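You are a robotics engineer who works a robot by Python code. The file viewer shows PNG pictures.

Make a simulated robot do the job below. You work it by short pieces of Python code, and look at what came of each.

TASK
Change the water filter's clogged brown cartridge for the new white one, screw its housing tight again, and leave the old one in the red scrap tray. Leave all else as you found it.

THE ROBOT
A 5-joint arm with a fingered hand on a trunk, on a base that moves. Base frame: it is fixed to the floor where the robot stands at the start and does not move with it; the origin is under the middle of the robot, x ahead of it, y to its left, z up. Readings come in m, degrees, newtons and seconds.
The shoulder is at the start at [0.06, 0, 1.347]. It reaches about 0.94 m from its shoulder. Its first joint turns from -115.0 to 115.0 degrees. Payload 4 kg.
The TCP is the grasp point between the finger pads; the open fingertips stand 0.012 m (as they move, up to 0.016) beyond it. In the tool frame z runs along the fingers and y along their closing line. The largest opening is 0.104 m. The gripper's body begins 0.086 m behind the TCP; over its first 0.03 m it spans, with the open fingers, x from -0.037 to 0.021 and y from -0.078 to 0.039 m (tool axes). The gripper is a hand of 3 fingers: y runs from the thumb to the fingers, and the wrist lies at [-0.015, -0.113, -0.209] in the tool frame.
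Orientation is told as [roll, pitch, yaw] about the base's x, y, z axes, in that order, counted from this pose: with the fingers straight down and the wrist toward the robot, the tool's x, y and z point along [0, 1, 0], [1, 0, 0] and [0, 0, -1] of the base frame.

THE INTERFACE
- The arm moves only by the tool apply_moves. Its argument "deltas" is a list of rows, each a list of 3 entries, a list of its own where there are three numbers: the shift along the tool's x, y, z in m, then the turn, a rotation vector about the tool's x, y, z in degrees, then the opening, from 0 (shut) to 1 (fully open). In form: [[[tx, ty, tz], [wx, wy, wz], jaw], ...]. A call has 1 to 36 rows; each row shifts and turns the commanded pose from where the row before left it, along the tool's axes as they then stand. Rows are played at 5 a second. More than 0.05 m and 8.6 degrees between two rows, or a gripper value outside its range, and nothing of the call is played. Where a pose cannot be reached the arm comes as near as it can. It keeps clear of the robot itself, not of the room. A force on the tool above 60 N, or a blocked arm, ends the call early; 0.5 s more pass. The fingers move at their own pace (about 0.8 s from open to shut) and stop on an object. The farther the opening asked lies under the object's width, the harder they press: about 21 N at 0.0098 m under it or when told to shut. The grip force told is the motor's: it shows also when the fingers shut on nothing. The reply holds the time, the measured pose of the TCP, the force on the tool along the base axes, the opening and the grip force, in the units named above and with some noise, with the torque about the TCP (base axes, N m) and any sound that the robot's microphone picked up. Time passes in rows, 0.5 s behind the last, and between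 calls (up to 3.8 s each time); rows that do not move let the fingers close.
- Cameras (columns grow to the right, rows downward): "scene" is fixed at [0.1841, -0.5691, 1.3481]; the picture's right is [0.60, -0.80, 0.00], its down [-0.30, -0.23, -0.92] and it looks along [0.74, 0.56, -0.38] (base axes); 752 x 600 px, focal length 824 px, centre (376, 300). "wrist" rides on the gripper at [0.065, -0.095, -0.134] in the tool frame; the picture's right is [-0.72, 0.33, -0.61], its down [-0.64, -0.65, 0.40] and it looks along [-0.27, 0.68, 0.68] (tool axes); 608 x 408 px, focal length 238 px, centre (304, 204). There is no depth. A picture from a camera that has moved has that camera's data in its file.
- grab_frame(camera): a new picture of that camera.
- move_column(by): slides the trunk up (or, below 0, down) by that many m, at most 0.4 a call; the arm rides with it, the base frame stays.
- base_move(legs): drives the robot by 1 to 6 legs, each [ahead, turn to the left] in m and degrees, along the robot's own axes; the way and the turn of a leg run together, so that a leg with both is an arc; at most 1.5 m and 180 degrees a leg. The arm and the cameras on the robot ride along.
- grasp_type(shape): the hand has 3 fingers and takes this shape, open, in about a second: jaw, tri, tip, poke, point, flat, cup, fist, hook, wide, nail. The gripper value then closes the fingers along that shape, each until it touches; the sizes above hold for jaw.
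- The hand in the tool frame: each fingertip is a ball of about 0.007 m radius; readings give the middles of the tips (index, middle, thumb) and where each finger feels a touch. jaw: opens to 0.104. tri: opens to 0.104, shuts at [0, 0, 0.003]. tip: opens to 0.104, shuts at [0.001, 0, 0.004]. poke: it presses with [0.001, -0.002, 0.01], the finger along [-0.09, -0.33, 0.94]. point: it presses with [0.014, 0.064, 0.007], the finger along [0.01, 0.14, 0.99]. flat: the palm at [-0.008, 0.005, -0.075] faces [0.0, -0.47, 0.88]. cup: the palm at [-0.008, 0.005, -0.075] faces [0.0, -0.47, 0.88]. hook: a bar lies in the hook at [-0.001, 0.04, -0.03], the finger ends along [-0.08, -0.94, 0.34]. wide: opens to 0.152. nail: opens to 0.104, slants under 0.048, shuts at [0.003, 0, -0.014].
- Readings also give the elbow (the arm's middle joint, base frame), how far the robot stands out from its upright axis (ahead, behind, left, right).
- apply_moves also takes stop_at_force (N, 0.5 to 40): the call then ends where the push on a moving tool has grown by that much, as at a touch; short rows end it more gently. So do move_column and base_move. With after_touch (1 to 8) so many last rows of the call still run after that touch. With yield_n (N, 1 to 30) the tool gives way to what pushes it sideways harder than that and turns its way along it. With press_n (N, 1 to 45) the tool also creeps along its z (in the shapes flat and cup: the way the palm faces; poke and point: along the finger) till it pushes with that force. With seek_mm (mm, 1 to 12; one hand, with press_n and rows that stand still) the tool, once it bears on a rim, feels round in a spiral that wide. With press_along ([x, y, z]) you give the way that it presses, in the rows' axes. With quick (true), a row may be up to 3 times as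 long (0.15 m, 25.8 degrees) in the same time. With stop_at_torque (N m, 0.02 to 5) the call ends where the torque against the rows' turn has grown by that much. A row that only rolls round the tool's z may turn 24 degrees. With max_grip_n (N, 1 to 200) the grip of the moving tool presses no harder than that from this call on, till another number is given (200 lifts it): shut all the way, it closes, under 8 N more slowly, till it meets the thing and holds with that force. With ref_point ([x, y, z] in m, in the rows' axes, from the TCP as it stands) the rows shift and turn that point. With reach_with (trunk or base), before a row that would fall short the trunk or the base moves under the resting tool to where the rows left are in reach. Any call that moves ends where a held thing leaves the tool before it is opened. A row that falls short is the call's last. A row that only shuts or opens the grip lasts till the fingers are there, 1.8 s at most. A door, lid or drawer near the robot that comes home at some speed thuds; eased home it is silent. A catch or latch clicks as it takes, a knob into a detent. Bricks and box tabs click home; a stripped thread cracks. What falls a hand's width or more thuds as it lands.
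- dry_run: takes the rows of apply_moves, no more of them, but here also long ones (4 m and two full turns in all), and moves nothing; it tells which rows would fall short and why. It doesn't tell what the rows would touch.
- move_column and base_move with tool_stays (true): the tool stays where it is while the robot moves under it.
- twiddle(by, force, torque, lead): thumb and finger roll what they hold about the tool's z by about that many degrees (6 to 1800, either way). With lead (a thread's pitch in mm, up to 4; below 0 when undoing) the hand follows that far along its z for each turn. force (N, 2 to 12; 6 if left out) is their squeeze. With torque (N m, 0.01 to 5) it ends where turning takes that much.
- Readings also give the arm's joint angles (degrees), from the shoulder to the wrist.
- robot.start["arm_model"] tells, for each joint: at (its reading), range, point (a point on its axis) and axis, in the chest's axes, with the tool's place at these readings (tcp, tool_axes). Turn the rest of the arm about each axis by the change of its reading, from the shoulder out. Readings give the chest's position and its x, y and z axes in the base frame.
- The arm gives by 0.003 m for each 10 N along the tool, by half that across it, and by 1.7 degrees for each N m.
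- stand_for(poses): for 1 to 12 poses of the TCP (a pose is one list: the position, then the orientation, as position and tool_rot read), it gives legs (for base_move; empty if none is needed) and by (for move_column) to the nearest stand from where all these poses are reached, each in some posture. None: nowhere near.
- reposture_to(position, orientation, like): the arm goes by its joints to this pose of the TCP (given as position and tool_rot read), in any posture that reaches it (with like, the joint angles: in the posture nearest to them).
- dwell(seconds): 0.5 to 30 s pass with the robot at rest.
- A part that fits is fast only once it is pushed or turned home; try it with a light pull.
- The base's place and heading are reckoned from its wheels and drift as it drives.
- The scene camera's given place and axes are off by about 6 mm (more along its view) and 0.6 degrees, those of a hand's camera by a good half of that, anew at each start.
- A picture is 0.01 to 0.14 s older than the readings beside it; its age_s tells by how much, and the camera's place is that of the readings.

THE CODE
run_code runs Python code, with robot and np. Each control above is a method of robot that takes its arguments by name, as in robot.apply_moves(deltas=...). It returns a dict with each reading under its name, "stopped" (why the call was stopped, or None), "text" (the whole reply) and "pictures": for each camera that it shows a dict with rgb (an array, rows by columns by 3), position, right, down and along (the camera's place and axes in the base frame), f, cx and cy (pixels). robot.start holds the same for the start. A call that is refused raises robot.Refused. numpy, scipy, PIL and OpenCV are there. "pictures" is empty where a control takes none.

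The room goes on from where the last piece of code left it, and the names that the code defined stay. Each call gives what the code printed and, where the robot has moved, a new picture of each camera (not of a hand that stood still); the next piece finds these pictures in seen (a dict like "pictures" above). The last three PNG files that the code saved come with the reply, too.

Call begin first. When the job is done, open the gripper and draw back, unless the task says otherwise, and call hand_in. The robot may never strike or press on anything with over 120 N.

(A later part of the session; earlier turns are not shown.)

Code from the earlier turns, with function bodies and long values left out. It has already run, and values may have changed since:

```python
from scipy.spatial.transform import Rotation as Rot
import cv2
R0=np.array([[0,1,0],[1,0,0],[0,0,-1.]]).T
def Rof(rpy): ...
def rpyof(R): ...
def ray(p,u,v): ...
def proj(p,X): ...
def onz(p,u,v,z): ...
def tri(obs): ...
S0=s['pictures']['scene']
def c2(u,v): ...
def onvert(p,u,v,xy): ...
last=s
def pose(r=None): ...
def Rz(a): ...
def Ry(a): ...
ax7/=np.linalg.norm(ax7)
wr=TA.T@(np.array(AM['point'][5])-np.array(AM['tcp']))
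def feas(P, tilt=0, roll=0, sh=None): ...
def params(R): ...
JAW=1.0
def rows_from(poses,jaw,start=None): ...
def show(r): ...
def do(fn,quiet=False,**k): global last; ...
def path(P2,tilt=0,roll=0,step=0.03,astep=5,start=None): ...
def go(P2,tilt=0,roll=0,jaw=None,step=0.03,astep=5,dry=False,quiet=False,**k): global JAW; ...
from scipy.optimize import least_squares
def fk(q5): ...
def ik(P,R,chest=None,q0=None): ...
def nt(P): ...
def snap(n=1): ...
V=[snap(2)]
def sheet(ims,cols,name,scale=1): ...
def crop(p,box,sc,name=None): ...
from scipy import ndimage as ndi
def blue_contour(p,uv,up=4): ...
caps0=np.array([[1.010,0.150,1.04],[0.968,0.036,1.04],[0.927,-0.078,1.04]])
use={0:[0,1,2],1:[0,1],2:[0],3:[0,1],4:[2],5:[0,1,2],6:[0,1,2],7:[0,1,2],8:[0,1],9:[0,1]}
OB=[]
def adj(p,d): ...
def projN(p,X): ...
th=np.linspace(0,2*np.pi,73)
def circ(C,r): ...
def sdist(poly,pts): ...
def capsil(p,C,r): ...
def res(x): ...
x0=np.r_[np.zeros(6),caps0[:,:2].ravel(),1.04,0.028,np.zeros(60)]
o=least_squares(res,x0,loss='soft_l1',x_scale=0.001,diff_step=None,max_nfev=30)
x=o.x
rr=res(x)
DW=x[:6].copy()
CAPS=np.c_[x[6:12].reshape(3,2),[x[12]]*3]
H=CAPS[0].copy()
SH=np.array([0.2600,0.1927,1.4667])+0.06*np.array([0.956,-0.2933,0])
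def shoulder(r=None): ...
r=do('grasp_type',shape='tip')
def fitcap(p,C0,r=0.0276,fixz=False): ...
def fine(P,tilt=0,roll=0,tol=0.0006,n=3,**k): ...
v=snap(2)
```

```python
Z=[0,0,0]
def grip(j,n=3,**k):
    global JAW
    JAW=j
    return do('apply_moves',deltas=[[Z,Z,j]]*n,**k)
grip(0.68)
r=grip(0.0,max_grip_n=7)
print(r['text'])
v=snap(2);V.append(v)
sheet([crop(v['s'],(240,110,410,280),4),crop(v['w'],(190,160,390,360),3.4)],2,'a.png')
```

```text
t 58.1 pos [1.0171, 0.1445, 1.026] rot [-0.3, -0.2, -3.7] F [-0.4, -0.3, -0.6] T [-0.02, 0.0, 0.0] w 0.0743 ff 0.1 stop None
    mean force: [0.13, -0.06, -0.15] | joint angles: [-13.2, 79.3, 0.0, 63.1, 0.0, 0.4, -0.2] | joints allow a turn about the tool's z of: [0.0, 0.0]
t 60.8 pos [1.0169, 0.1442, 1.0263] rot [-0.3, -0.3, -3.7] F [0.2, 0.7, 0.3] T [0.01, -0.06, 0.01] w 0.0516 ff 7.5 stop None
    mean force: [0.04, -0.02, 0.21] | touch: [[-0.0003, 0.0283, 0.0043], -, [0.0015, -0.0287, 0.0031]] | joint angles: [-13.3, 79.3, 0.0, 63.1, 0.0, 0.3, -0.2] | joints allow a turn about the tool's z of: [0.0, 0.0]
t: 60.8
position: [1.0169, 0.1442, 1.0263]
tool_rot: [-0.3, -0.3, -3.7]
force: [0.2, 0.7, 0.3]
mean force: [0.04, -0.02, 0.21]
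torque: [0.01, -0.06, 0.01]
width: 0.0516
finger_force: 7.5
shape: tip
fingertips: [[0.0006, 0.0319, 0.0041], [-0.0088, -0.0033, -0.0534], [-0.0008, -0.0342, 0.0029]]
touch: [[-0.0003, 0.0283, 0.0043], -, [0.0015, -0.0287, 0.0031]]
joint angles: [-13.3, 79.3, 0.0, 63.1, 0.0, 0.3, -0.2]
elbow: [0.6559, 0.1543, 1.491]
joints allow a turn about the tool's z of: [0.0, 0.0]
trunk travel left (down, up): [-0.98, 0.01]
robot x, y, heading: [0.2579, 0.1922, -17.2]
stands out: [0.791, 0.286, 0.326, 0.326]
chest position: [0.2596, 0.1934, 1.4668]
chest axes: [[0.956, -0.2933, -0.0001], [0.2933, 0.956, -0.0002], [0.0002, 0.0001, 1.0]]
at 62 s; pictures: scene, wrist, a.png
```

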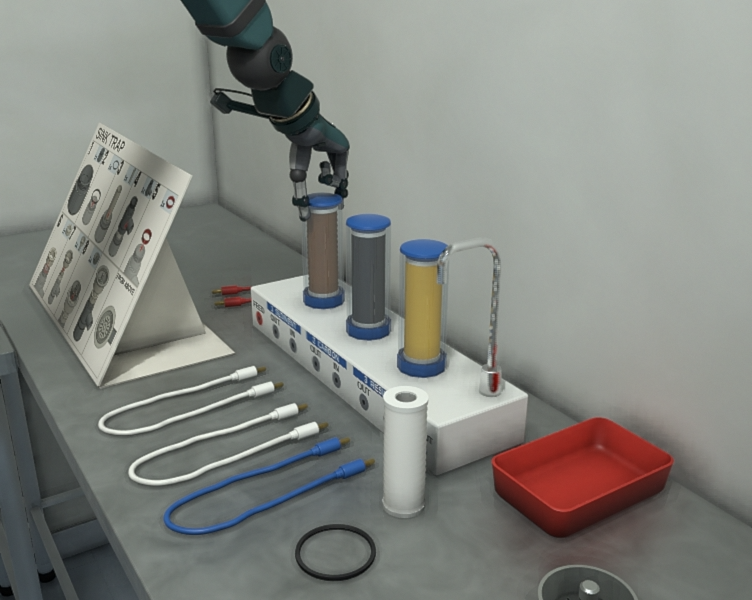

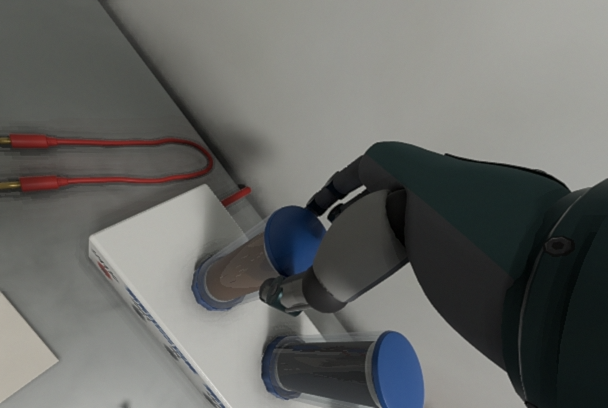

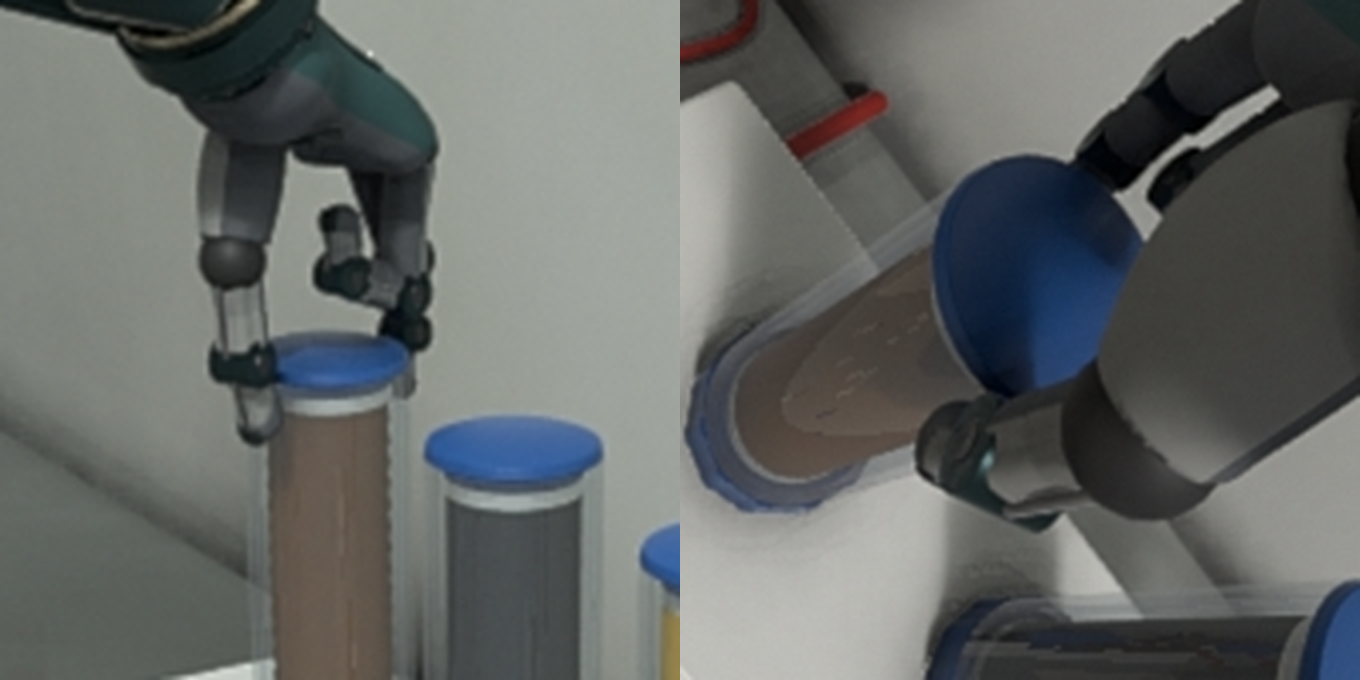

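```python
grip(0.58,max_grip_n=200)
v0=snap(1)
r=do('twiddle',by=-60,force=12,lead=-3)
print(r['text'])
v=snap(1)
sheet([crop(v0['s'],(270,170,390,320),4),crop(v0['w'],(180,190,300,340),4),crop(v['s'],(270,170,390,320),4),crop(v['w'],(180,190,300,340),4)],2,'a.png')
```

```text
t 63.3 pos [1.0169, 0.1441, 1.0266] rot [-0.3, -0.2, -3.7] F [-0.2, 0.7, 0.0] T [0.0, -0.05, 0.06] w 0.0599 ff 0.1 stop None
    mean force: [-0.03, 0.21, -0.19] | joint angles: [-13.2, 79.3, 0.0, 63.1, 0.0, 0.4, -0.2] | joints allow a turn about the tool's z of: [0.0, 0.0]
t 66.7 pos [1.0172, 0.1446, 1.0266] rot [-0.3, -0.1, -3.5] F [0.9, 0.6, -0.1] T [0.04, 0.01, 0.07] w 0.0498 ff 12.1 stop the wrist has no room to roll
    mean force: [0.9, 0.06, 0.07] | touch: [[-0.0014, 0.0275, 0.0036], -, [-0.0002, -0.0284, 0.0029]] | joint angles: [-13.3, 79.3, 0.0, 63.0, 0.0, 0.4, -0.3] | fingers rolled: 0.0 | strokes: 0 | stopped: the wrist has no room to roll
t: 66.7
position: [1.0172, 0.1446, 1.0266]
tool_rot: [-0.3, -0.1, -3.5]
force: [0.9, 0.6, -0.1]
mean force: [0.9, 0.06, 0.07]
torque: [0.04, 0.01, 0.07]
width: 0.0498
finger_force: 12.1
shape: tip
fingertips: [[0.0006, 0.032, 0.0039], [-0.0085, -0.0027, -0.0588], [-0.002, -0.0347, 0.0031]]
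touch: [[-0.0014, 0.0275, 0.0036], -, [-0.0002, -0.0284, 0.0029]]
joint angles: [-13.3, 79.3, 0.0, 63.0, 0.0, 0.4, -0.3]
elbow: [0.6546, 0.1508, 1.4955]
trunk travel left (down, up): [-0.98, 0.01]
robot x, y, heading: [0.2579, 0.1922, -17.2]
stands out: [0.79, 0.286, 0.326, 0.326]
chest position: [0.2597, 0.1934, 1.4668]
chest axes: [[0.956, -0.2933, -0.0002], [0.2933, 0.956, -0.0002], [0.0002, 0.0001, 1.0]]
fingers rolled: 0.0
strokes: 0
stopped: the wrist has no room to roll
at 67 s; pictures: scene, wrist, a.png
```

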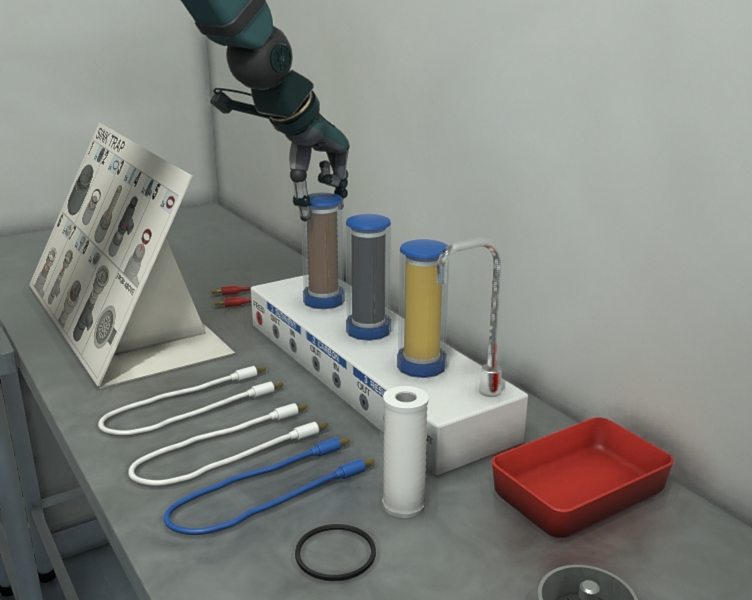

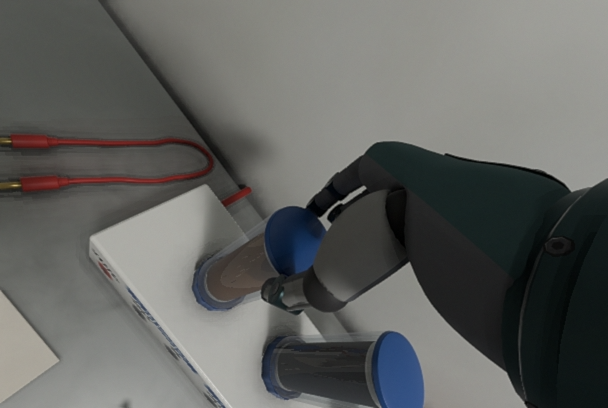

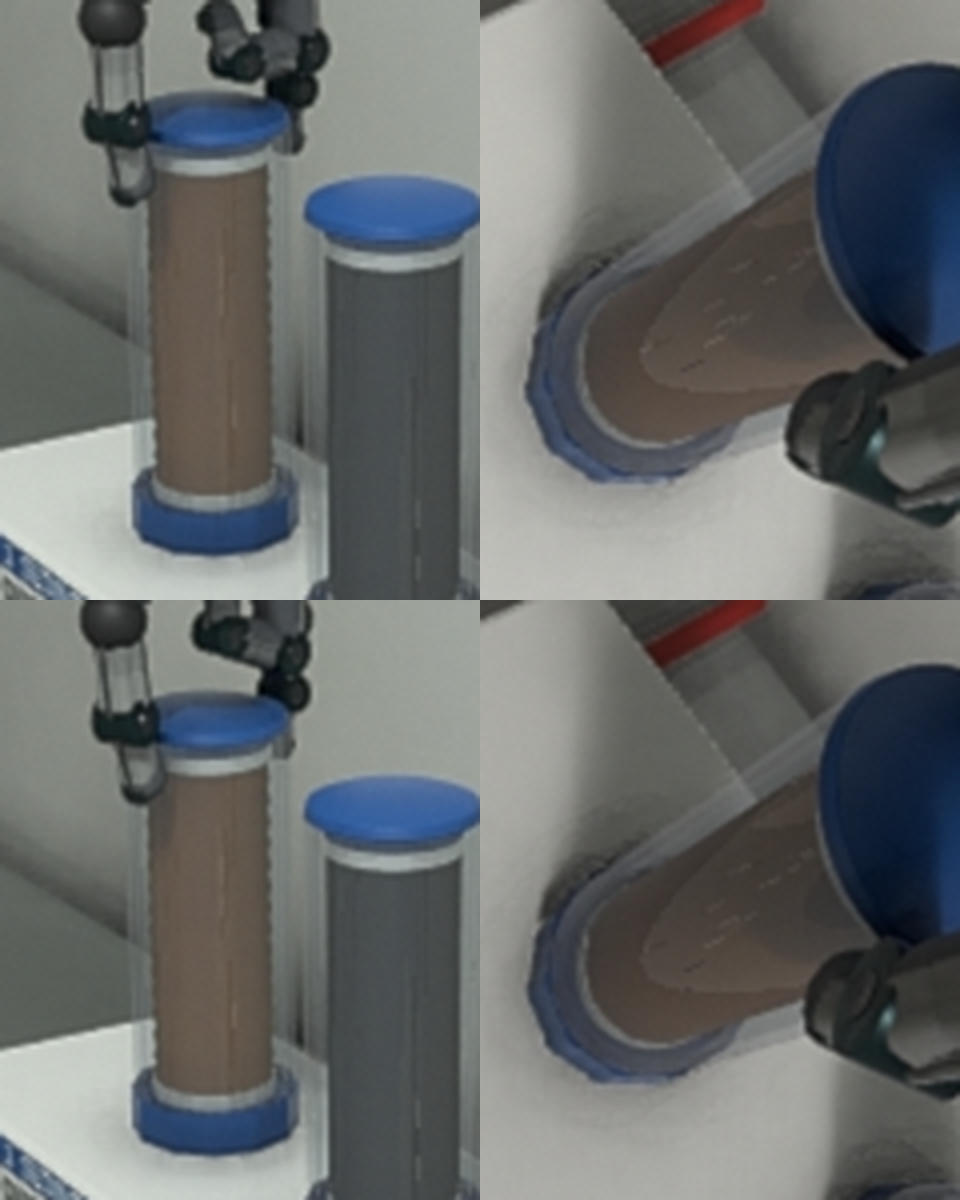

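```python
r=do('twiddle',by=-20,force=8)
def lvl(P,beta,pitch=0):
    # closing line kept level (or at 'pitch'); hand leaned by beta about it; heading follows from the arm's plane
    Rl=Ry(-pitch)@R0@Ry(beta)
    a=Rl@ax7; Rl=Rz(-np.degrees(np.arctan2(a[1],a[0])))@Rl
    off=(Rl@wr)[1]; d=np.array(P)[:2]-SH[:2]
    return Rz(np.degrees(np.arctan2(d[1],d[0])+np.arcsin(off/np.linalg.norm(d))))@Rl
def head(R): return np.degrees(np.arctan2(R[1,1],R[0,1]))
P=np.array([H[0],H[1],1.026])
for b in (-30,-20,-10,0,10,20,30):
    R=lvl(P,b);print(b,round(head(R),1),ik(P,R),'cam',nt(P+R@[0.065,-0.095,-0.134]))
for i in (1,9,7): print(i,V[i]['w']['position'])
X,e=tri([(adj(V[1]['w'],DW),79,190),(adj(V[6]['w'],DW),687-608,22.5),(adj(V[7]['w'],DW),241,447-408)]);print(nt(X),e)
```

```text
t 72.2 pos [1.0169, 0.1441, 1.0267] rot [0.0, -0.2, -3.6] F [0.5, 0.2, -0.3] T [-0.01, 0.01, -0.04] w 0.0598 ff 0.2 stop it turns too hard, or the strokes slip, at about 0.41 N m
    joint angles: [-13.3, 79.3, 0.0, 63.1, 0.0, 0.4, -0.2] | fingers rolled: -11.0 | strokes: 2 | stopped: it turns too hard, or the strokes slip, at about 0.41 N m
-30 32.2 (array([-15.6,  78.4,  70.4, -15. , -43.8]), 0.0001) cam [0.748 0.488 1.11 ]
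-20 22.4 (array([-15. ,  78.7,  66.4,  -6.4, -31.2]), 0.0001) cam [0.761 0.503 1.13 ]
-10 10.1 (array([-14.2,  79.2,  63.4,  -0.7, -16.4]), 0.0001) cam [0.778 0.516 1.147]
0 -3.7 (array([-13.3,  79.4,  62.8,   0.8,  -0. ]), 0.0001) cam [0.794 0.524 1.16 ]
10 -17.4 (array([-12.5,  79. ,  65.1,  -2.3,  16.3]), 0.0001) cam [0.807 0.525 1.169]
20 -29.4 (array([-12. ,  78.7,  69. ,  -9. ,  31.1]), 0.0001) cam [0.812 0.519 1.174]
30 -38.9 (array([-11.6,  79. ,  72.8, -18.1,  43.8]), 0.0001) cam [0.81  0.509 1.175]
1 [0.7949 0.1782 1.2838]
9 [0.8736 0.1229 1.3191]
7 [0.7726 0.1273 1.2957]
[0.738 0.525 1.082] [array([ 0.1, -0.6]), array([-1.7,  0.2]), array([0.6, 0.6])]
at 72 s; pictures: scene, wrist
```

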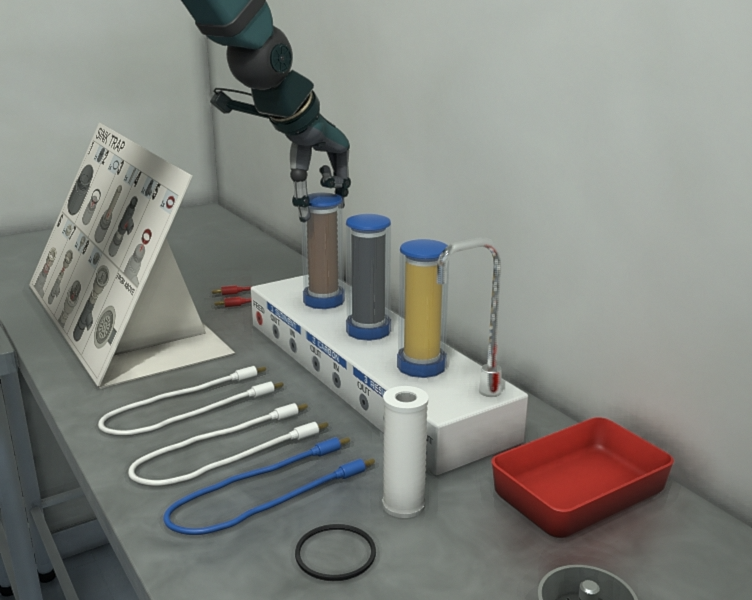

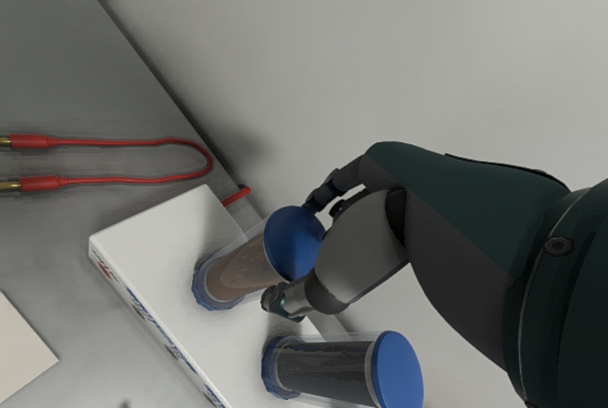

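```python
def beta_of(R): return np.degrees(np.arcsin(np.clip(R[2,0],-1,1)))
print(beta_of(lvl(P,10)))
def lgo(P2,b2,jaw=None,bstep=3,step=0.01,hold=0,pitch=0,quiet=True,start=None,**k):
    global JAW
    if jaw is not None: JAW=jaw
    P1,R1=start or pose();b1=beta_of(R1);P2=np.array(P2,float)
    n=int(max(1,np.ceil(abs(b2-b1)/bstep),np.ceil(np.linalg.norm(P2-P1)/step)))
    ps=[(P1+(P2-P1)*i/n,lvl(P1+(P2-P1)*i/n,b1+(b2-b1)*i/n,pitch)) for i in range(1,n+1)]
    rows=rows_from(ps,JAW,start=(P1,R1))+[[Z,Z,JAW]]*hold
    return do('apply_moves',quiet=quiet,deltas=rows,**k)
def brief(r=None,tag=''):
    r=r or last;P,R=pose(r)
    print(tag,'P',P,'head %.1f beta %.1f pitch %.1f'%(head(R),beta_of(R),np.degrees(np.arcsin(R[2,1]))),'F',r.get('mean force',r['force']),'T',r['torque'],'w',r['width'],'ff',r['finger_force'],r.get('touch'),r['stopped'],[l for l in r['text'].split('\n') if 'sound' in l or 'reach' in l or 'heard' in l])
P=np.array([H[0],H[1],1.0262])
grip(0.70,n=2)
lgo(P,12);brief()
lgo(P,12,hold=2);brief()
grip(0.0,n=3);brief()
v0=snap(1)
for b in (10,8,6,4,2,0):
    lgo(P,b,hold=2,bstep=1);brief()
v=snap(1)
sheet([crop(v0['s'],(270,170,390,320),4),crop(v0['w'],(180,190,300,340),4),crop(v['s'],(270,170,390,320),4),crop(v['w'],(180,190,300,340),4)],2,'a.png')
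```

```text
10.0
t 73.0 pos [1.0169, 0.1441, 1.0267] rot [0.0, -0.2, -3.6] F [0.0, -0.2, -1.2] T [-0.03, 0.0, -0.01] w 0.0727 ff 0.0 stop None
    mean force: [-0.09, 0.16, 0.36] | joint angles: [-13.2, 79.3, 0.0, 63.1, 0.0, 0.4, -0.2] | joints allow a turn about the tool's z of: [0.0, 0.0]
 P [1.0175 0.1446 1.0245] head -19.8 beta 11.9 pitch 0.2 F [-0.6, -0.4, -0.1] T [-0.03, 0.02, 0.01] w 0.0734 ff 0.0 None None []
 P [1.0167 0.1453 1.0277] head -20.2 beta 12.2 pitch -0.1 F [0.45, -0.41, 0.04] T [0.04, -0.03, -0.01] w 0.0734 ff 0.2 None None []
t 77.1 pos [1.0167, 0.1448, 1.0276] rot [12.0, 0.0, -20.3] F [-1.2, -0.6, 0.1] T [0.02, 0.03, -0.04] w 0.0471 ff 21.3 stop None
    mean force: [-0.11, -0.37, 0.02] | touch: [[0.0016, 0.027, 0.0036], -, [-0.0001, -0.027, 0.0025]] | joint angles: [-12.4, 78.8, 0.0, 65.9, 0.0, -3.3, 19.7] | joints allow a turn about the tool's z of: [0.0, 0.0]
 P [1.0167 0.1448 1.0276] head -20.3 beta 12.0 pitch 0.0 F [-0.11, -0.37, 0.02] T [0.02, 0.03, -0.04] w 0.0471 ff 21.3 [[0.0016, 0.027, 0.0036], None, [-0.0001, -0.027, 0.0025]] None []
 P [1.0174 0.1455 1.0269] head -17.6 beta 10.1 pitch 0.1 F [0.24, -0.06, 0.45] T [0.01, -0.03, -0.17] w 0.0469 ff 21.6 [[0.0013, 0.0268, 0.004], None, [0.0022, -0.028, 0.0033]] None []
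 P [1.0167 0.1432 1.0256] head -14.9 beta 7.9 pitch -0.1 F [1.03, -0.21, 2.96] T [-0.02, -0.09, -0.2] w 0.0465 ff 21.0 [[-0.0002, 0.0268, 0.0033], None, [0.0026, -0.0284, 0.0028]] None []
 P [1.0186 0.1446 1.0268] head -12.4 beta 6.2 pitch -0.1 F [0.05, -0.39, 1.04] T [0.0, -0.04, -0.36] w 0.0455 ff 21.2 [[-0.0008, 0.027, 0.004], None, [0.0022, -0.0287, 0.0029]] None []
 P [1.017  0.1451 1.0267] head -9.3 beta 4.0 pitch 0.0 F [2.62, 2.02, 1.36] T [0.01, -0.01, -0.27] w 0.0461 ff 21.4 [[0.0004, 0.027, 0.0047], None, [-0.0013, -0.0281, 0.0038]] None []
 P [1.0174 0.1462 1.0255] head -6.3 beta 1.9 pitch 0.1 F [1.99, 2.0, 2.26] T [0.05, -0.08, -0.18] w 0.0464 ff 21.2 [[-0.0001, 0.0275, 0.0042], None, [-0.0022, -0.028, 0.0038]] None []
 P [1.0177 0.1467 1.0267] head -3.8 beta 0.1 pitch 0.2 F [2.47, 3.64, 0.61] T [0.09, -0.05, -0.2] w 0.0465 ff 20.9 [[0.0006, 0.0266, 0.0038], None, [-0.0008, -0.0296, 0.0027]] None []
at 85 s; pictures: scene, wrist, a.png
```

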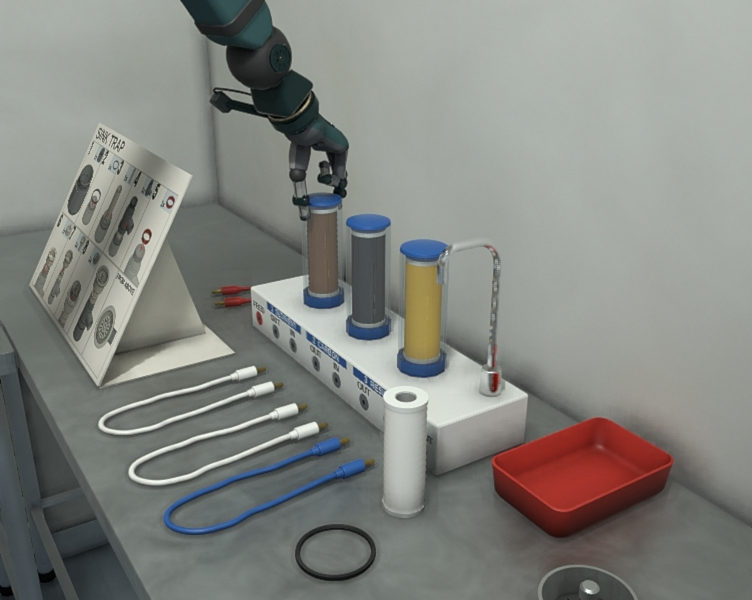

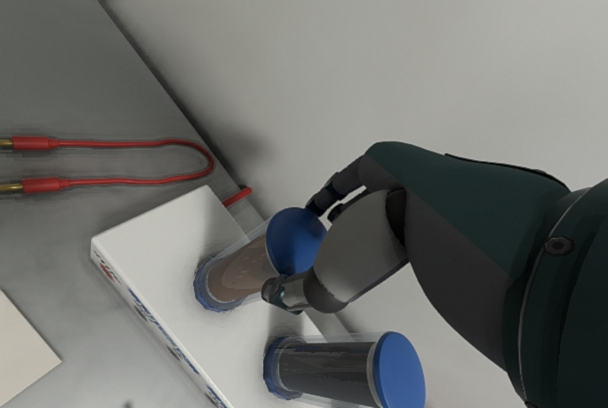

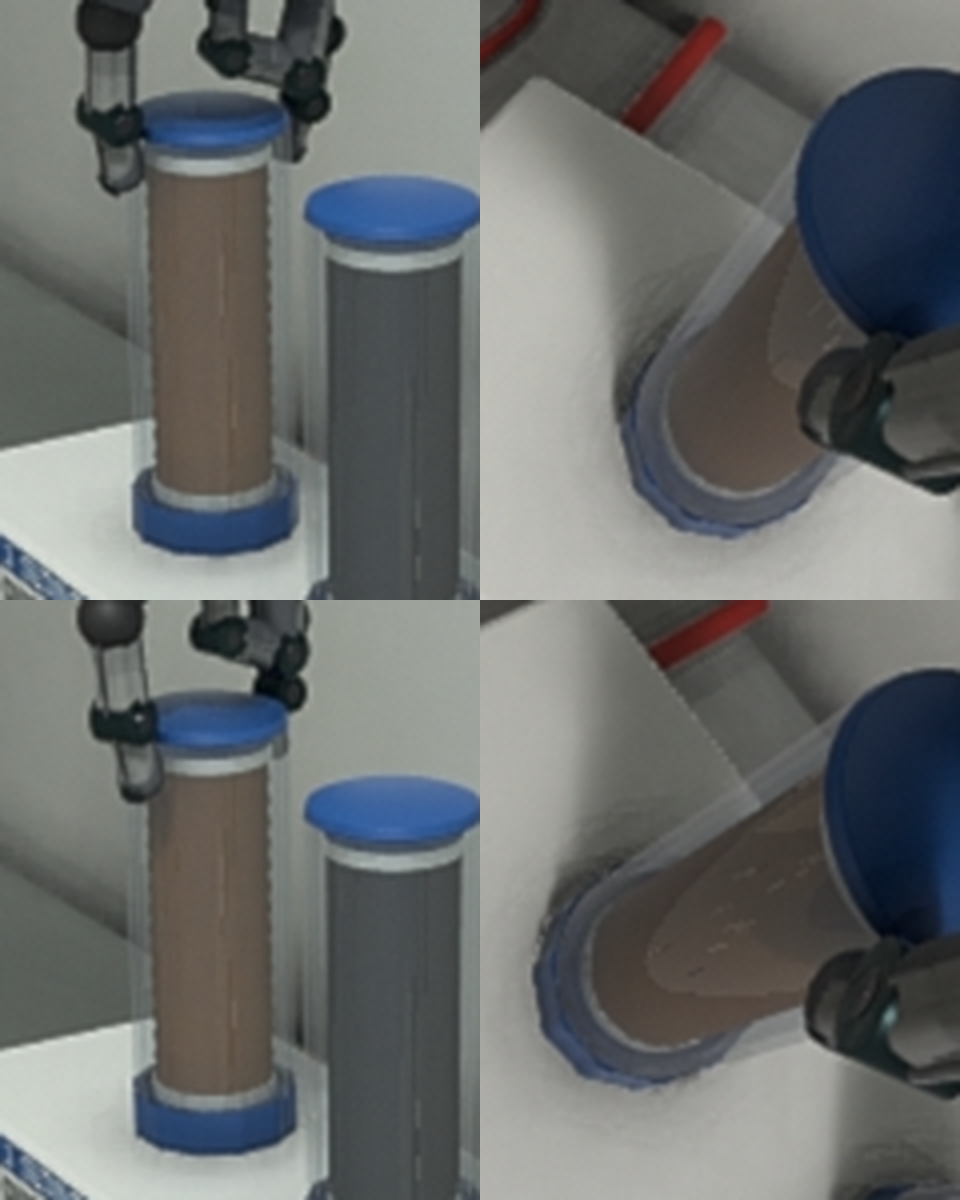

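```python
CMD=None
def seq(P,b1,b2,jaw,bstep=3.5,P2=None):
    P2=P if P2 is None else P2
    n=int(max(1,np.ceil(abs(b2-b1)/bstep)))
    return [(P+(P2-P)*i/n,lvl(P+(P2-P)*i/n,b1+(b2-b1)*i/n),jaw) for i in range(1,n+1)]
def play(items,start=None,**k):
    global CMD,JAW
    st=start or CMD or pose()
    rows=rows_from([(a,b) for a,b,c in items],[c for a,b,c in items],start=st)
    r=do('apply_moves',quiet=True,deltas=rows,**k);JAW=items[-1][2]
    CMD=(items[-1][0],items[-1][1]) if not r['stopped'] and 'out of reach' not in r['text'] else None
    return r
def hold(P,b,j,n): return [(P,lvl(P,b),j)]*n
def ringv(p):
    # lower edge of the blue collar in the scene picture (sub-pixel row)
    im=p['rgb'][295:316,314:334].astype(float);b=im[...,0].mean(1)
    lo,hi=b[5:10].min(),b[-3:].mean();i=np.where(b<(lo+hi)/2)[0].max()
    return 295+i+((lo+hi)/2-b[i])/(b[i+1]-b[i])+0.5
def scene(): return robot.grab_frame(camera='scene')['pictures']['scene']
print(ringv(S0),ringv(scene()))
play(seq(P,0,-14,0.0)+hold(P,-14,0,2));brief(tag='end');tot=36
print(ringv(scene()))
for i in range(3):
    play(hold(P,-14,0.68,2)+seq(P,-14,18,0.68,4.5)+hold(P,18,0.68,2));brief(tag='open')
    play(hold(P,18,0,2)+seq(P,18,-14,0.0)+hold(P,-14,0,2));brief(tag='end');tot+=42
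    print(tot,ringv(scene()))
```

```text
308.9485222868217 308.8657677356657
end P [1.0162 0.1465 1.0275] head 15.5 beta -14.1 pitch -0.2 F [3.49, 2.87, 1.55] T [0.18, -0.15, -0.07] w 0.0465 ff 20.8 [[0.0006, 0.0282, 0.0049], None, [0.0002, -0.0278, 0.003]] None []
308.81181563534506
open P [1.0143 0.1426 1.0239] head -26.9 beta 17.5 pitch 0.1 F [0.11, 0.32, 0.12] T [-0.04, 0.0, -0.01] w 0.0716 ff 0.0 None None []
end P [1.0169 0.1449 1.0257] head 15.7 beta -14.2 pitch -0.2 F [4.24, 1.13, 1.31] T [0.13, 0.03, -0.04] w 0.0477 ff 20.7 [[-0.0003, 0.029, 0.004], None, [-0.0013, -0.0278, 0.0028]] None []
78 308.7196342305038
open P [1.0157 0.1432 1.0258] head -26.9 beta 17.5 pitch -0.2 F [0.34, -0.5, 0.1] T [0.0, 0.0, 0.0] w 0.0717 ff 0.0 None None []
end P [1.0174 0.1447 1.0254] head 15.5 beta -14.1 pitch -0.4 F [2.91, -0.46, 1.31] T [0.16, -0.09, -0.03] w 0.0468 ff 20.7 [[-0.0005, 0.0289, 0.0042], None, [0.0003, -0.0265, 0.0015]] None []
120 308.6242069302099
open P [1.015  0.1425 1.0254] head -27.0 beta 17.5 pitch -0.1 F [-0.31, -0.22, 0.23] T [0.01, -0.01, -0.02] w 0.0717 ff 0.1 None None []
end P [1.0155 0.143  1.0256] head 15.7 beta -14.4 pitch -0.3 F [3.89, -0.05, -0.05] T [0.13, -0.01, -0.04] w 0.0471 ff 20.9 [[-0.0001, 0.0287, 0.0037], None, [0.0009, -0.0254, 0.0028]] None []
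162 308.54182754182756
at 109 s; pictures: scene, wrist
```

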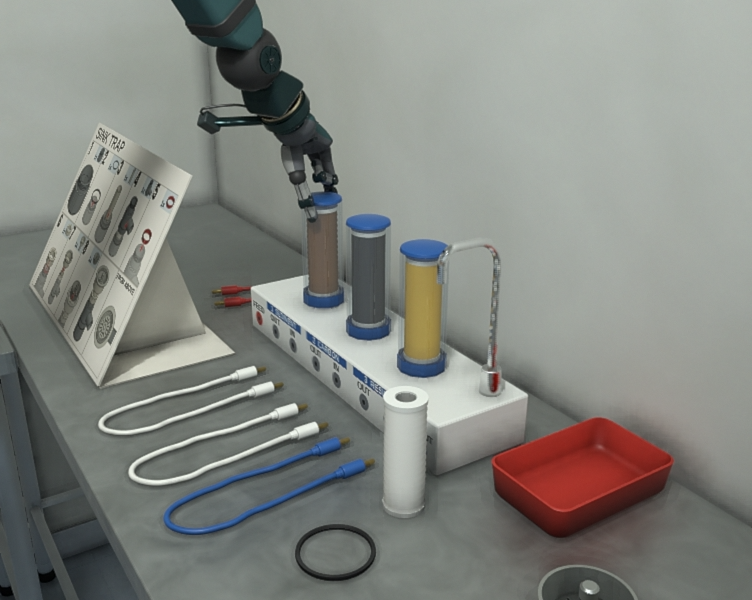

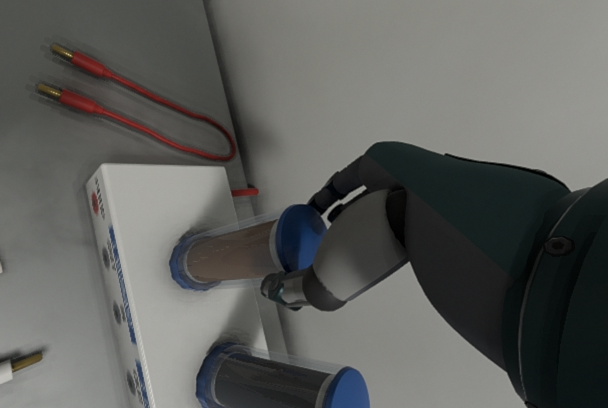

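```python
P=np.array([1.0182,0.1445,1.0265]);UP=np.array([0,0,0.003])
def undo(n):
    global tot,CMD
    for i in range(n):
        CMD=None
        play(hold(P,-14,0,1)+hold(P,-14,0.68,2)+seq(P,-14,18,0.68,4.5)+hold(P,18,0.68,2));brief(tag='open')
        r0=ringv(scene())
        play(hold(P,18,0,2)+seq(P,18,-14,0.0)+hold(P+UP,-14,0,3));brief(tag='end');tot+=42
        r1=ringv(scene());print(tot,round(r0,2),round(r1,2))
        if r0-r1>0.7 or last['stopped']: print('FREE?');break
undo(6)
```

```text
open P [1.0178 0.1444 1.0263] head -27.2 beta 18.0 pitch -0.1 F [0.04, 0.12, -0.45] T [0.01, 0.01, 0.0] w 0.0723 ff 0.1 None None []
end P [1.0181 0.1456 1.0269] head 15.0 beta -13.7 pitch 0.0 F [0.22, 4.46, -4.53] T [0.16, 0.05, -0.03] w 0.0467 ff 21.2 [[0.001, 0.0273, 0.0044], None, [0.001, -0.0293, 0.0026]] None []
204 308.52 308.45
open P [1.0192 0.1445 1.0292] head -27.0 beta 17.7 pitch 0.3 F [-0.4, -0.01, 0.16] T [-0.02, -0.02, -0.03] w 0.0755 ff 0.0 None None []
end P [1.0186 0.146  1.03  ] head 15.4 beta -14.1 pitch 0.1 F [1.47, 2.64, -4.14] T [0.19, -0.19, -0.05] w 0.0464 ff 20.9 [[0.0026, 0.0253, 0.0047], None, [0.0002, -0.0305, 0.0026]] None []
246 308.45 308.36
open P [1.0174 0.1444 1.029 ] head -27.2 beta 17.9 pitch 0.1 F [-0.15, -0.3, -0.11] T [0.0, -0.02, 0.01] w 0.0705 ff 0.1 None None []
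end P [1.0182 0.1434 1.0293] head 15.4 beta -14.1 pitch -0.3 F [3.0, 6.04, -5.2] T [0.16, 0.01, -0.08] w 0.0464 ff 20.8 [[0.0015, 0.027, 0.0033], None, [0.0025, -0.029, 0.0031]] None []
288 308.36 308.42
open P [1.0176 0.1432 1.0279] head -27.6 beta 18.1 pitch -0.0 F [0.12, 0.28, 0.08] T [-0.02, -0.02, -0.01] w 0.0728 ff 0.1 None None []
end P [1.0175 0.1448 1.0286] head 15.1 beta -13.8 pitch 0.0 F [4.5, 1.94, -6.05] T [0.1, 0.04, -0.06] w 0.0468 ff 21.1 [[0.0004, 0.0267, 0.0039], None, [0.0001, -0.0297, 0.0032]] None []
330 308.42 308.27
open P [1.0193 0.1426 1.0305] head -27.2 beta 18.0 pitch 0.5 F [0.31, 0.2, 0.47] T [-0.02, 0.01, -0.01] w 0.0723 ff 0.1 None None []
end P [1.0186 0.146  1.0314] head 15.0 beta -13.9 pitch 0.1 F [5.35, 5.65, -5.16] T [0.18, -0.07, -0.07] w 0.0451 ff 21.3 [[-0.001, 0.0259, 0.0044], None, [0.0009, -0.0298, 0.0026]] None []
372 308.32 308.33
open P [1.0179 0.1419 1.0272] head -27.1 beta 17.8 pitch 0.4 F [-0.05, -0.72, -0.28] T [-0.01, 0.0, 0.0] w 0.0701 ff 0.1 None None []
end P [1.0188 0.1431 1.0283] head 15.5 beta -14.2 pitch 0.1 F [4.08, 2.08, -5.4] T [0.17, -0.08, -0.05] w 0.0469 ff 21.3 [[0.0014, 0.027, 0.0042], None, [0.0019, -0.029, 0.0032]] None []
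414 308.32 308.21
at 155 s; pictures: scene, wrist
```

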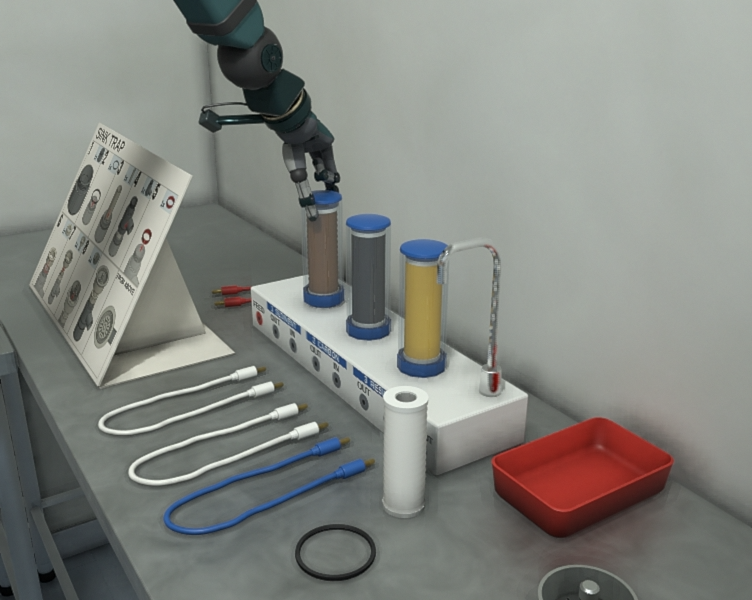

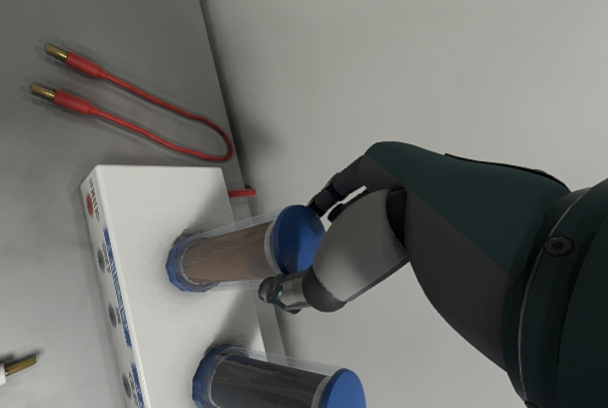

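```python
def capv(p,c0=314,c1=324,r0=178,r1=200):
    im=p['rgb'][r0:r1,c0:c1].astype(float);b=im[...,0].mean(1)
    hi,lo=b[:4].mean(),b.min();m=(hi+lo)/2;i=np.where(b<m)[0].min()
    return r0+i-1+(b[i-1]-m)/(b[i-1]-b[i])+0.5
sc=scene()
sheet([crop(S0,(285,175,365,320),6),crop(sc,(285,175,365,320),6)],2,'a.png')
print(capv(S0),capv(sc))
```

```text
193.41435185185185 177.4908940397351
at 155 s; pictures: a.png
```

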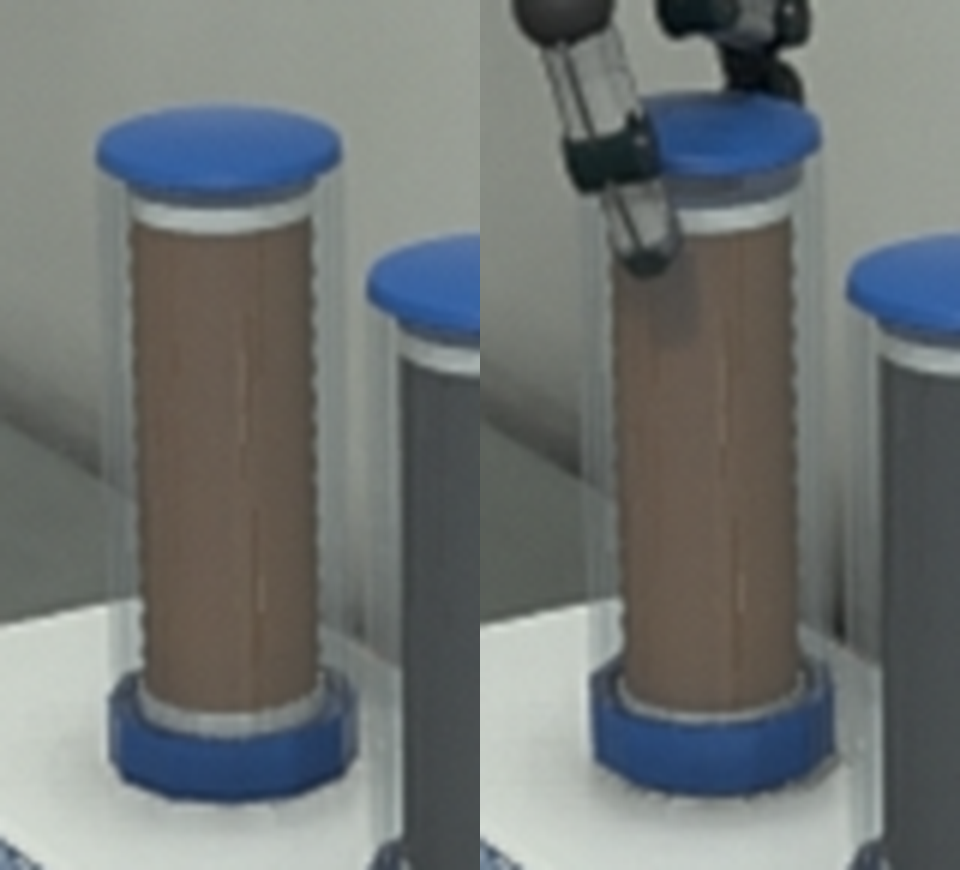

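```python
def caph(p):
    # rise (mm) of the cap's lower front edge in the scene picture
    def e(p):
        im=p['rgb'][190:214,322:334].astype(float);b=(im[...,2]-im[...,0]).mean(1)
        m=0.62*b.max();i=np.where(b>m)[0].max()
        return 190+i+(b[i]-m)/(b[i]-b[i+1])
    return round((e(S0)-e(p))*1.38,2)
print(caph(sc))
def undo(n):
    global tot,CMD,P
    for i in range(n):
        CMD=None
        play(hold(P,-14,0,1)+hold(P,-14,0.68,2)+seq(P,-14,18,0.68,4.5)+hold(P,18,0.68,2))
        r0=caph(scene())
        play(hold(P,18,0,2)+seq(P,18,-14,0.0)+hold(P+UP,-14,0,3));brief(tag='end');tot+=42
        r1=caph(scene());print(tot,r0,r1);P=P+[0,0,0.0003]
        if r1-r0>1.5 or last['stopped'] or last['mean force'][2]>-2.5: print('FREE?');break
P=np.array([1.0188,0.1447,1.028])
undo(6)
```

```text
3.34
end P [1.0173 0.1458 1.0301] head 15.1 beta -13.9 pitch -0.3 F [2.27, 4.13, -4.29] T [0.16, -0.02, -0.08] w 0.0459 ff 21.0 [[0.0003, 0.026, 0.0037], None, [0.0005, -0.0289, 0.0027]] None []
456 2.93 3.69
end P [1.0204 0.1441 1.0323] head 15.2 beta -14.1 pitch 0.1 F [4.96, 3.72, -4.09] T [0.15, -0.05, -0.02] w 0.0468 ff 21.3 [[0.0014, 0.0253, 0.0047], None, [0.002, -0.0313, 0.0031]] None []
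498 3.25 4.13
end P [1.0184 0.1459 1.0308] head 15.4 beta -14.2 pitch -0.1 F [2.4, 3.52, -3.41] T [0.14, -0.07, -0.02] w 0.0469 ff 20.8 [[-0.0013, 0.0273, 0.0044], None, [0.0015, -0.0289, 0.0034]] None []
540 3.68 4.42
end P [1.0195 0.1442 1.0335] head 15.1 beta -13.9 pitch -0.1 F [3.08, 3.9, -3.7] T [0.14, -0.02, -0.07] w 0.0459 ff 20.6 [[0.0009, 0.0262, 0.0041], None, [0.0007, -0.0298, 0.0028]] None []
582 3.99 4.72
end P [1.0188 0.1442 1.0323] head 15.3 beta -14.2 pitch 0.0 F [4.2, 2.43, -3.29] T [0.14, 0.01, -0.05] w 0.0462 ff 21.0 [[-0.0005, 0.0262, 0.0041], None, [0.0029, -0.0302, 0.0033]] None []
624 4.31 5.04
end P [1.0187 0.145  1.0318] head 15.3 beta -14.0 pitch -0.1 F [2.21, 3.38, -4.79] T [0.14, -0.02, -0.07] w 0.0461 ff 20.9 [[0.0001, 0.027, 0.0033], None, [0.0023, -0.0284, 0.0031]] None []
666 4.67 5.48
at 201 s; pictures: scene, wrist
```

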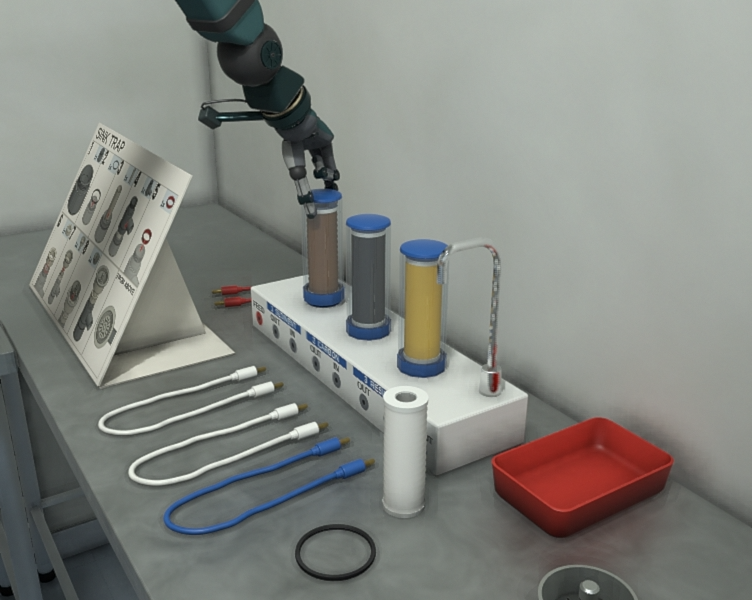

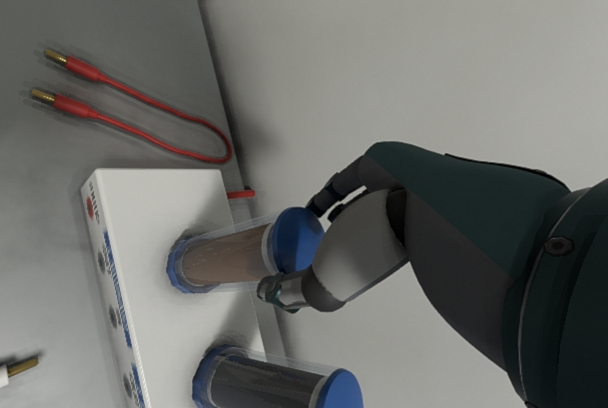

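```python
undo(8)
```

```text
end P [1.0175 0.1455 1.0321] head 15.1 beta -14.2 pitch 0.3 F [3.39, 2.26, -2.03] T [0.14, -0.06, -0.03] w 0.0463 ff 21.3 [[0.0013, 0.0261, 0.0033], None, [0.0014, -0.0284, 0.0024]] None []
708 5.01 5.87
FREE?
at 209 s; pictures: scene, wrist
```

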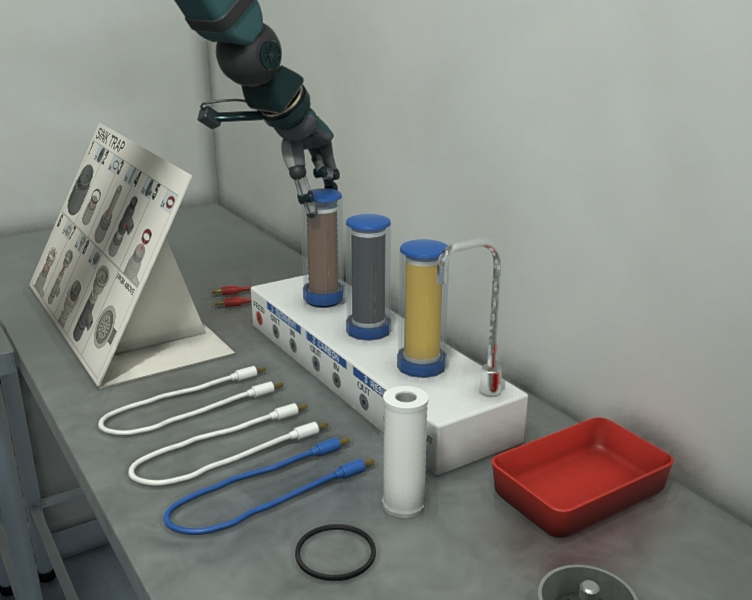

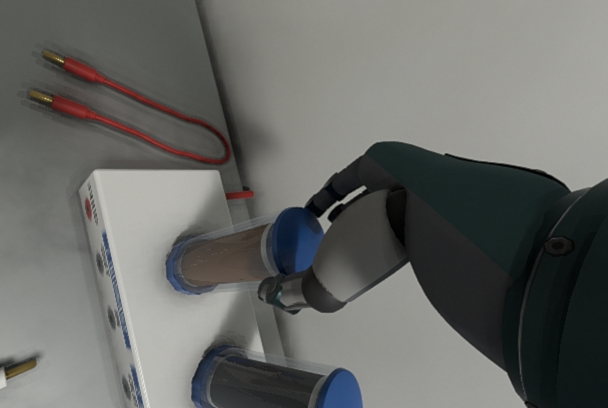

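```python
UP=np.array([0,0,0.004]);undo(8)
```

```text
end P [1.0189 0.1449 1.0328] head 15.3 beta -14.0 pitch -0.4 F [4.23, 5.11, -5.75] T [0.13, -0.04, -0.04] w 0.0466 ff 20.8 [[0.0002, 0.0263, 0.0044], None, [0.0033, -0.03, 0.003]] None []
750 5.42 6.16
end P [1.0183 0.1441 1.0364] head 15.2 beta -14.1 pitch 0.0 F [4.24, 4.43, -4.62] T [0.18, -0.09, -0.07] w 0.0464 ff 20.7 [[0.0022, 0.0265, 0.0039], None, [0.0021, -0.03, 0.0028]] None []
792 5.77 6.58
end P [1.0196 0.1449 1.0338] head 14.9 beta -13.9 pitch 0.2 F [4.31, 4.95, -5.46] T [0.12, -0.04, -0.04] w 0.0472 ff 21.3 [[0.0006, 0.026, 0.004], None, [0.0029, -0.0309, 0.0036]] None []
834 6.18 6.89
end P [1.0208 0.1458 1.0332] head 15.4 beta -14.2 pitch -0.0 F [2.46, 5.0, -5.34] T [0.18, -0.08, -0.05] w 0.0446 ff 21.0 [[0.0007, 0.0239, 0.0036], None, [0.0003, -0.0304, 0.0036]] None []
876 6.55 7.25
end P [1.0174 0.1424 1.0368] head 15.2 beta -14.2 pitch -0.0 F [5.22, 2.47, -6.95] T [0.14, -0.04, -0.02] w 0.0459 ff 21.5 [[0.0003, 0.0274, 0.0038], None, [0.0025, -0.0282, 0.0029]] None []
918 6.9 7.83
end P [1.0163 0.1457 1.0357] head 15.1 beta -13.9 pitch 0.0 F [2.17, 0.63, -3.64] T [0.11, 0.02, -0.01] w 0.0467 ff 20.9 [[0.001, 0.0266, 0.0042], None, [0.002, -0.0284, 0.0029]] None []
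960 7.51 7.93
end P [1.0209 0.1476 1.0361] head 15.4 beta -14.0 pitch -0.1 F [0.98, 5.42, -4.39] T [0.16, -0.08, -0.08] w 0.0478 ff 20.7 [[0.0019, 0.0237, 0.0047], None, [0.0008, -0.0321, 0.0024]] None []
1002 7.77 8.31
end P [1.0222 0.1423 1.0353] head 15.1 beta -14.2 pitch 0.2 F [5.83, 3.57, -4.57] T [0.08, -0.03, -0.05] w 0.0461 ff 20.4 [[0.0008, 0.0243, 0.0041], None, [0.0024, -0.0306, 0.0029]] None []
1044 8.1 8.94
at 271 s; pictures: scene, wrist
```

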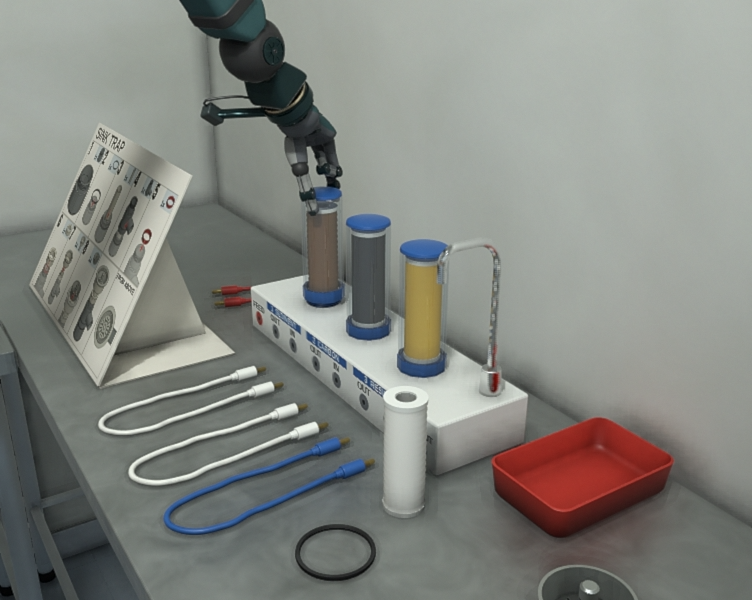

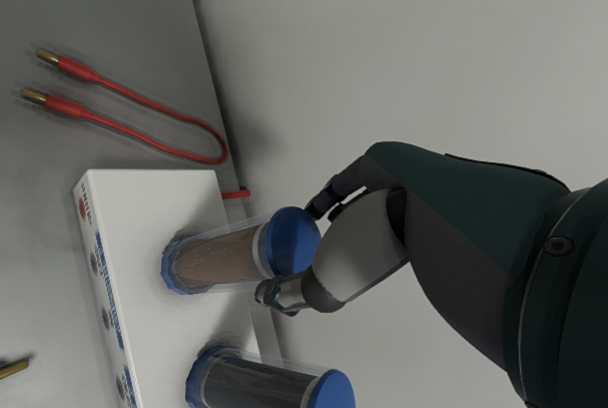

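```python
def recenter(P,b,j,tol=0.001,n=2):
    global CMD
    for i in range(n):
        Pm,Rm=pose()
        if np.linalg.norm(Pm-P)<tol: break
        e=P-Pm
        play([(Pm+0.7*e,lvl(P,b),j)]+[(Pm+0.7*e,lvl(P,b),j)]*1,start=(Pm,Rm))
    CMD=(P,lvl(P,b))
def undo(n):
    global tot,CMD,P
    for i in range(n):
        play(hold(P,-14,0,1)+hold(P,-14,0.68,2)+seq(P,-14,18,0.68,4.5)+hold(P,18,0.68,2))
        recenter(P,18,0.68);brief(tag='open')
        r0=caph(scene())
        play(hold(P,18,0,2)+seq(P,18,-14,0.0)+hold(P+UP,-14,0,3));brief(tag='end');tot+=42
        r1=caph(scene());print(tot,r0,r1);P=P+[0,0,0.00035]
        if r1-r0>1.6 or last['stopped'] or last['mean force'][2]>-2.5: print('FREE?');break
P=np.array([1.0188,0.1447,1.0335])
undo(5)
```

```text
open P [1.0193 0.145  1.0343] head -27.3 beta 18.1 pitch 0.3 F [0.6, 1.0, -0.7] T [0.0, -0.01, -0.03] w 0.0746 ff 0.0 None None []
end P [1.0177 0.1452 1.0365] head 15.3 beta -13.9 pitch -0.2 F [1.79, 3.11, -4.02] T [0.18, -0.07, -0.06] w 0.0459 ff 20.7 [[0.0007, 0.0263, 0.0034], None, [0.0028, -0.0298, 0.0031]] None []
1086 8.53 9.21
open P [1.0183 0.1445 1.0346] head -27.4 beta 18.0 pitch -0.2 F [-0.3, 0.3, -0.2] T [0.01, 0.01, 0.0] w 0.0732 ff 0.0 None None []
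end P [1.0196 0.1465 1.0385] head 14.9 beta -13.8 pitch -0.1 F [0.09, 1.19, -0.53] T [0.18, -0.04, -0.02] w 0.0467 ff 20.8 [[0.0008, 0.0265, 0.0047], None, [-0.0018, -0.0309, 0.0028]] None []
1128 8.98 12.51
FREE?
at 289 s; pictures: scene, wrist
```

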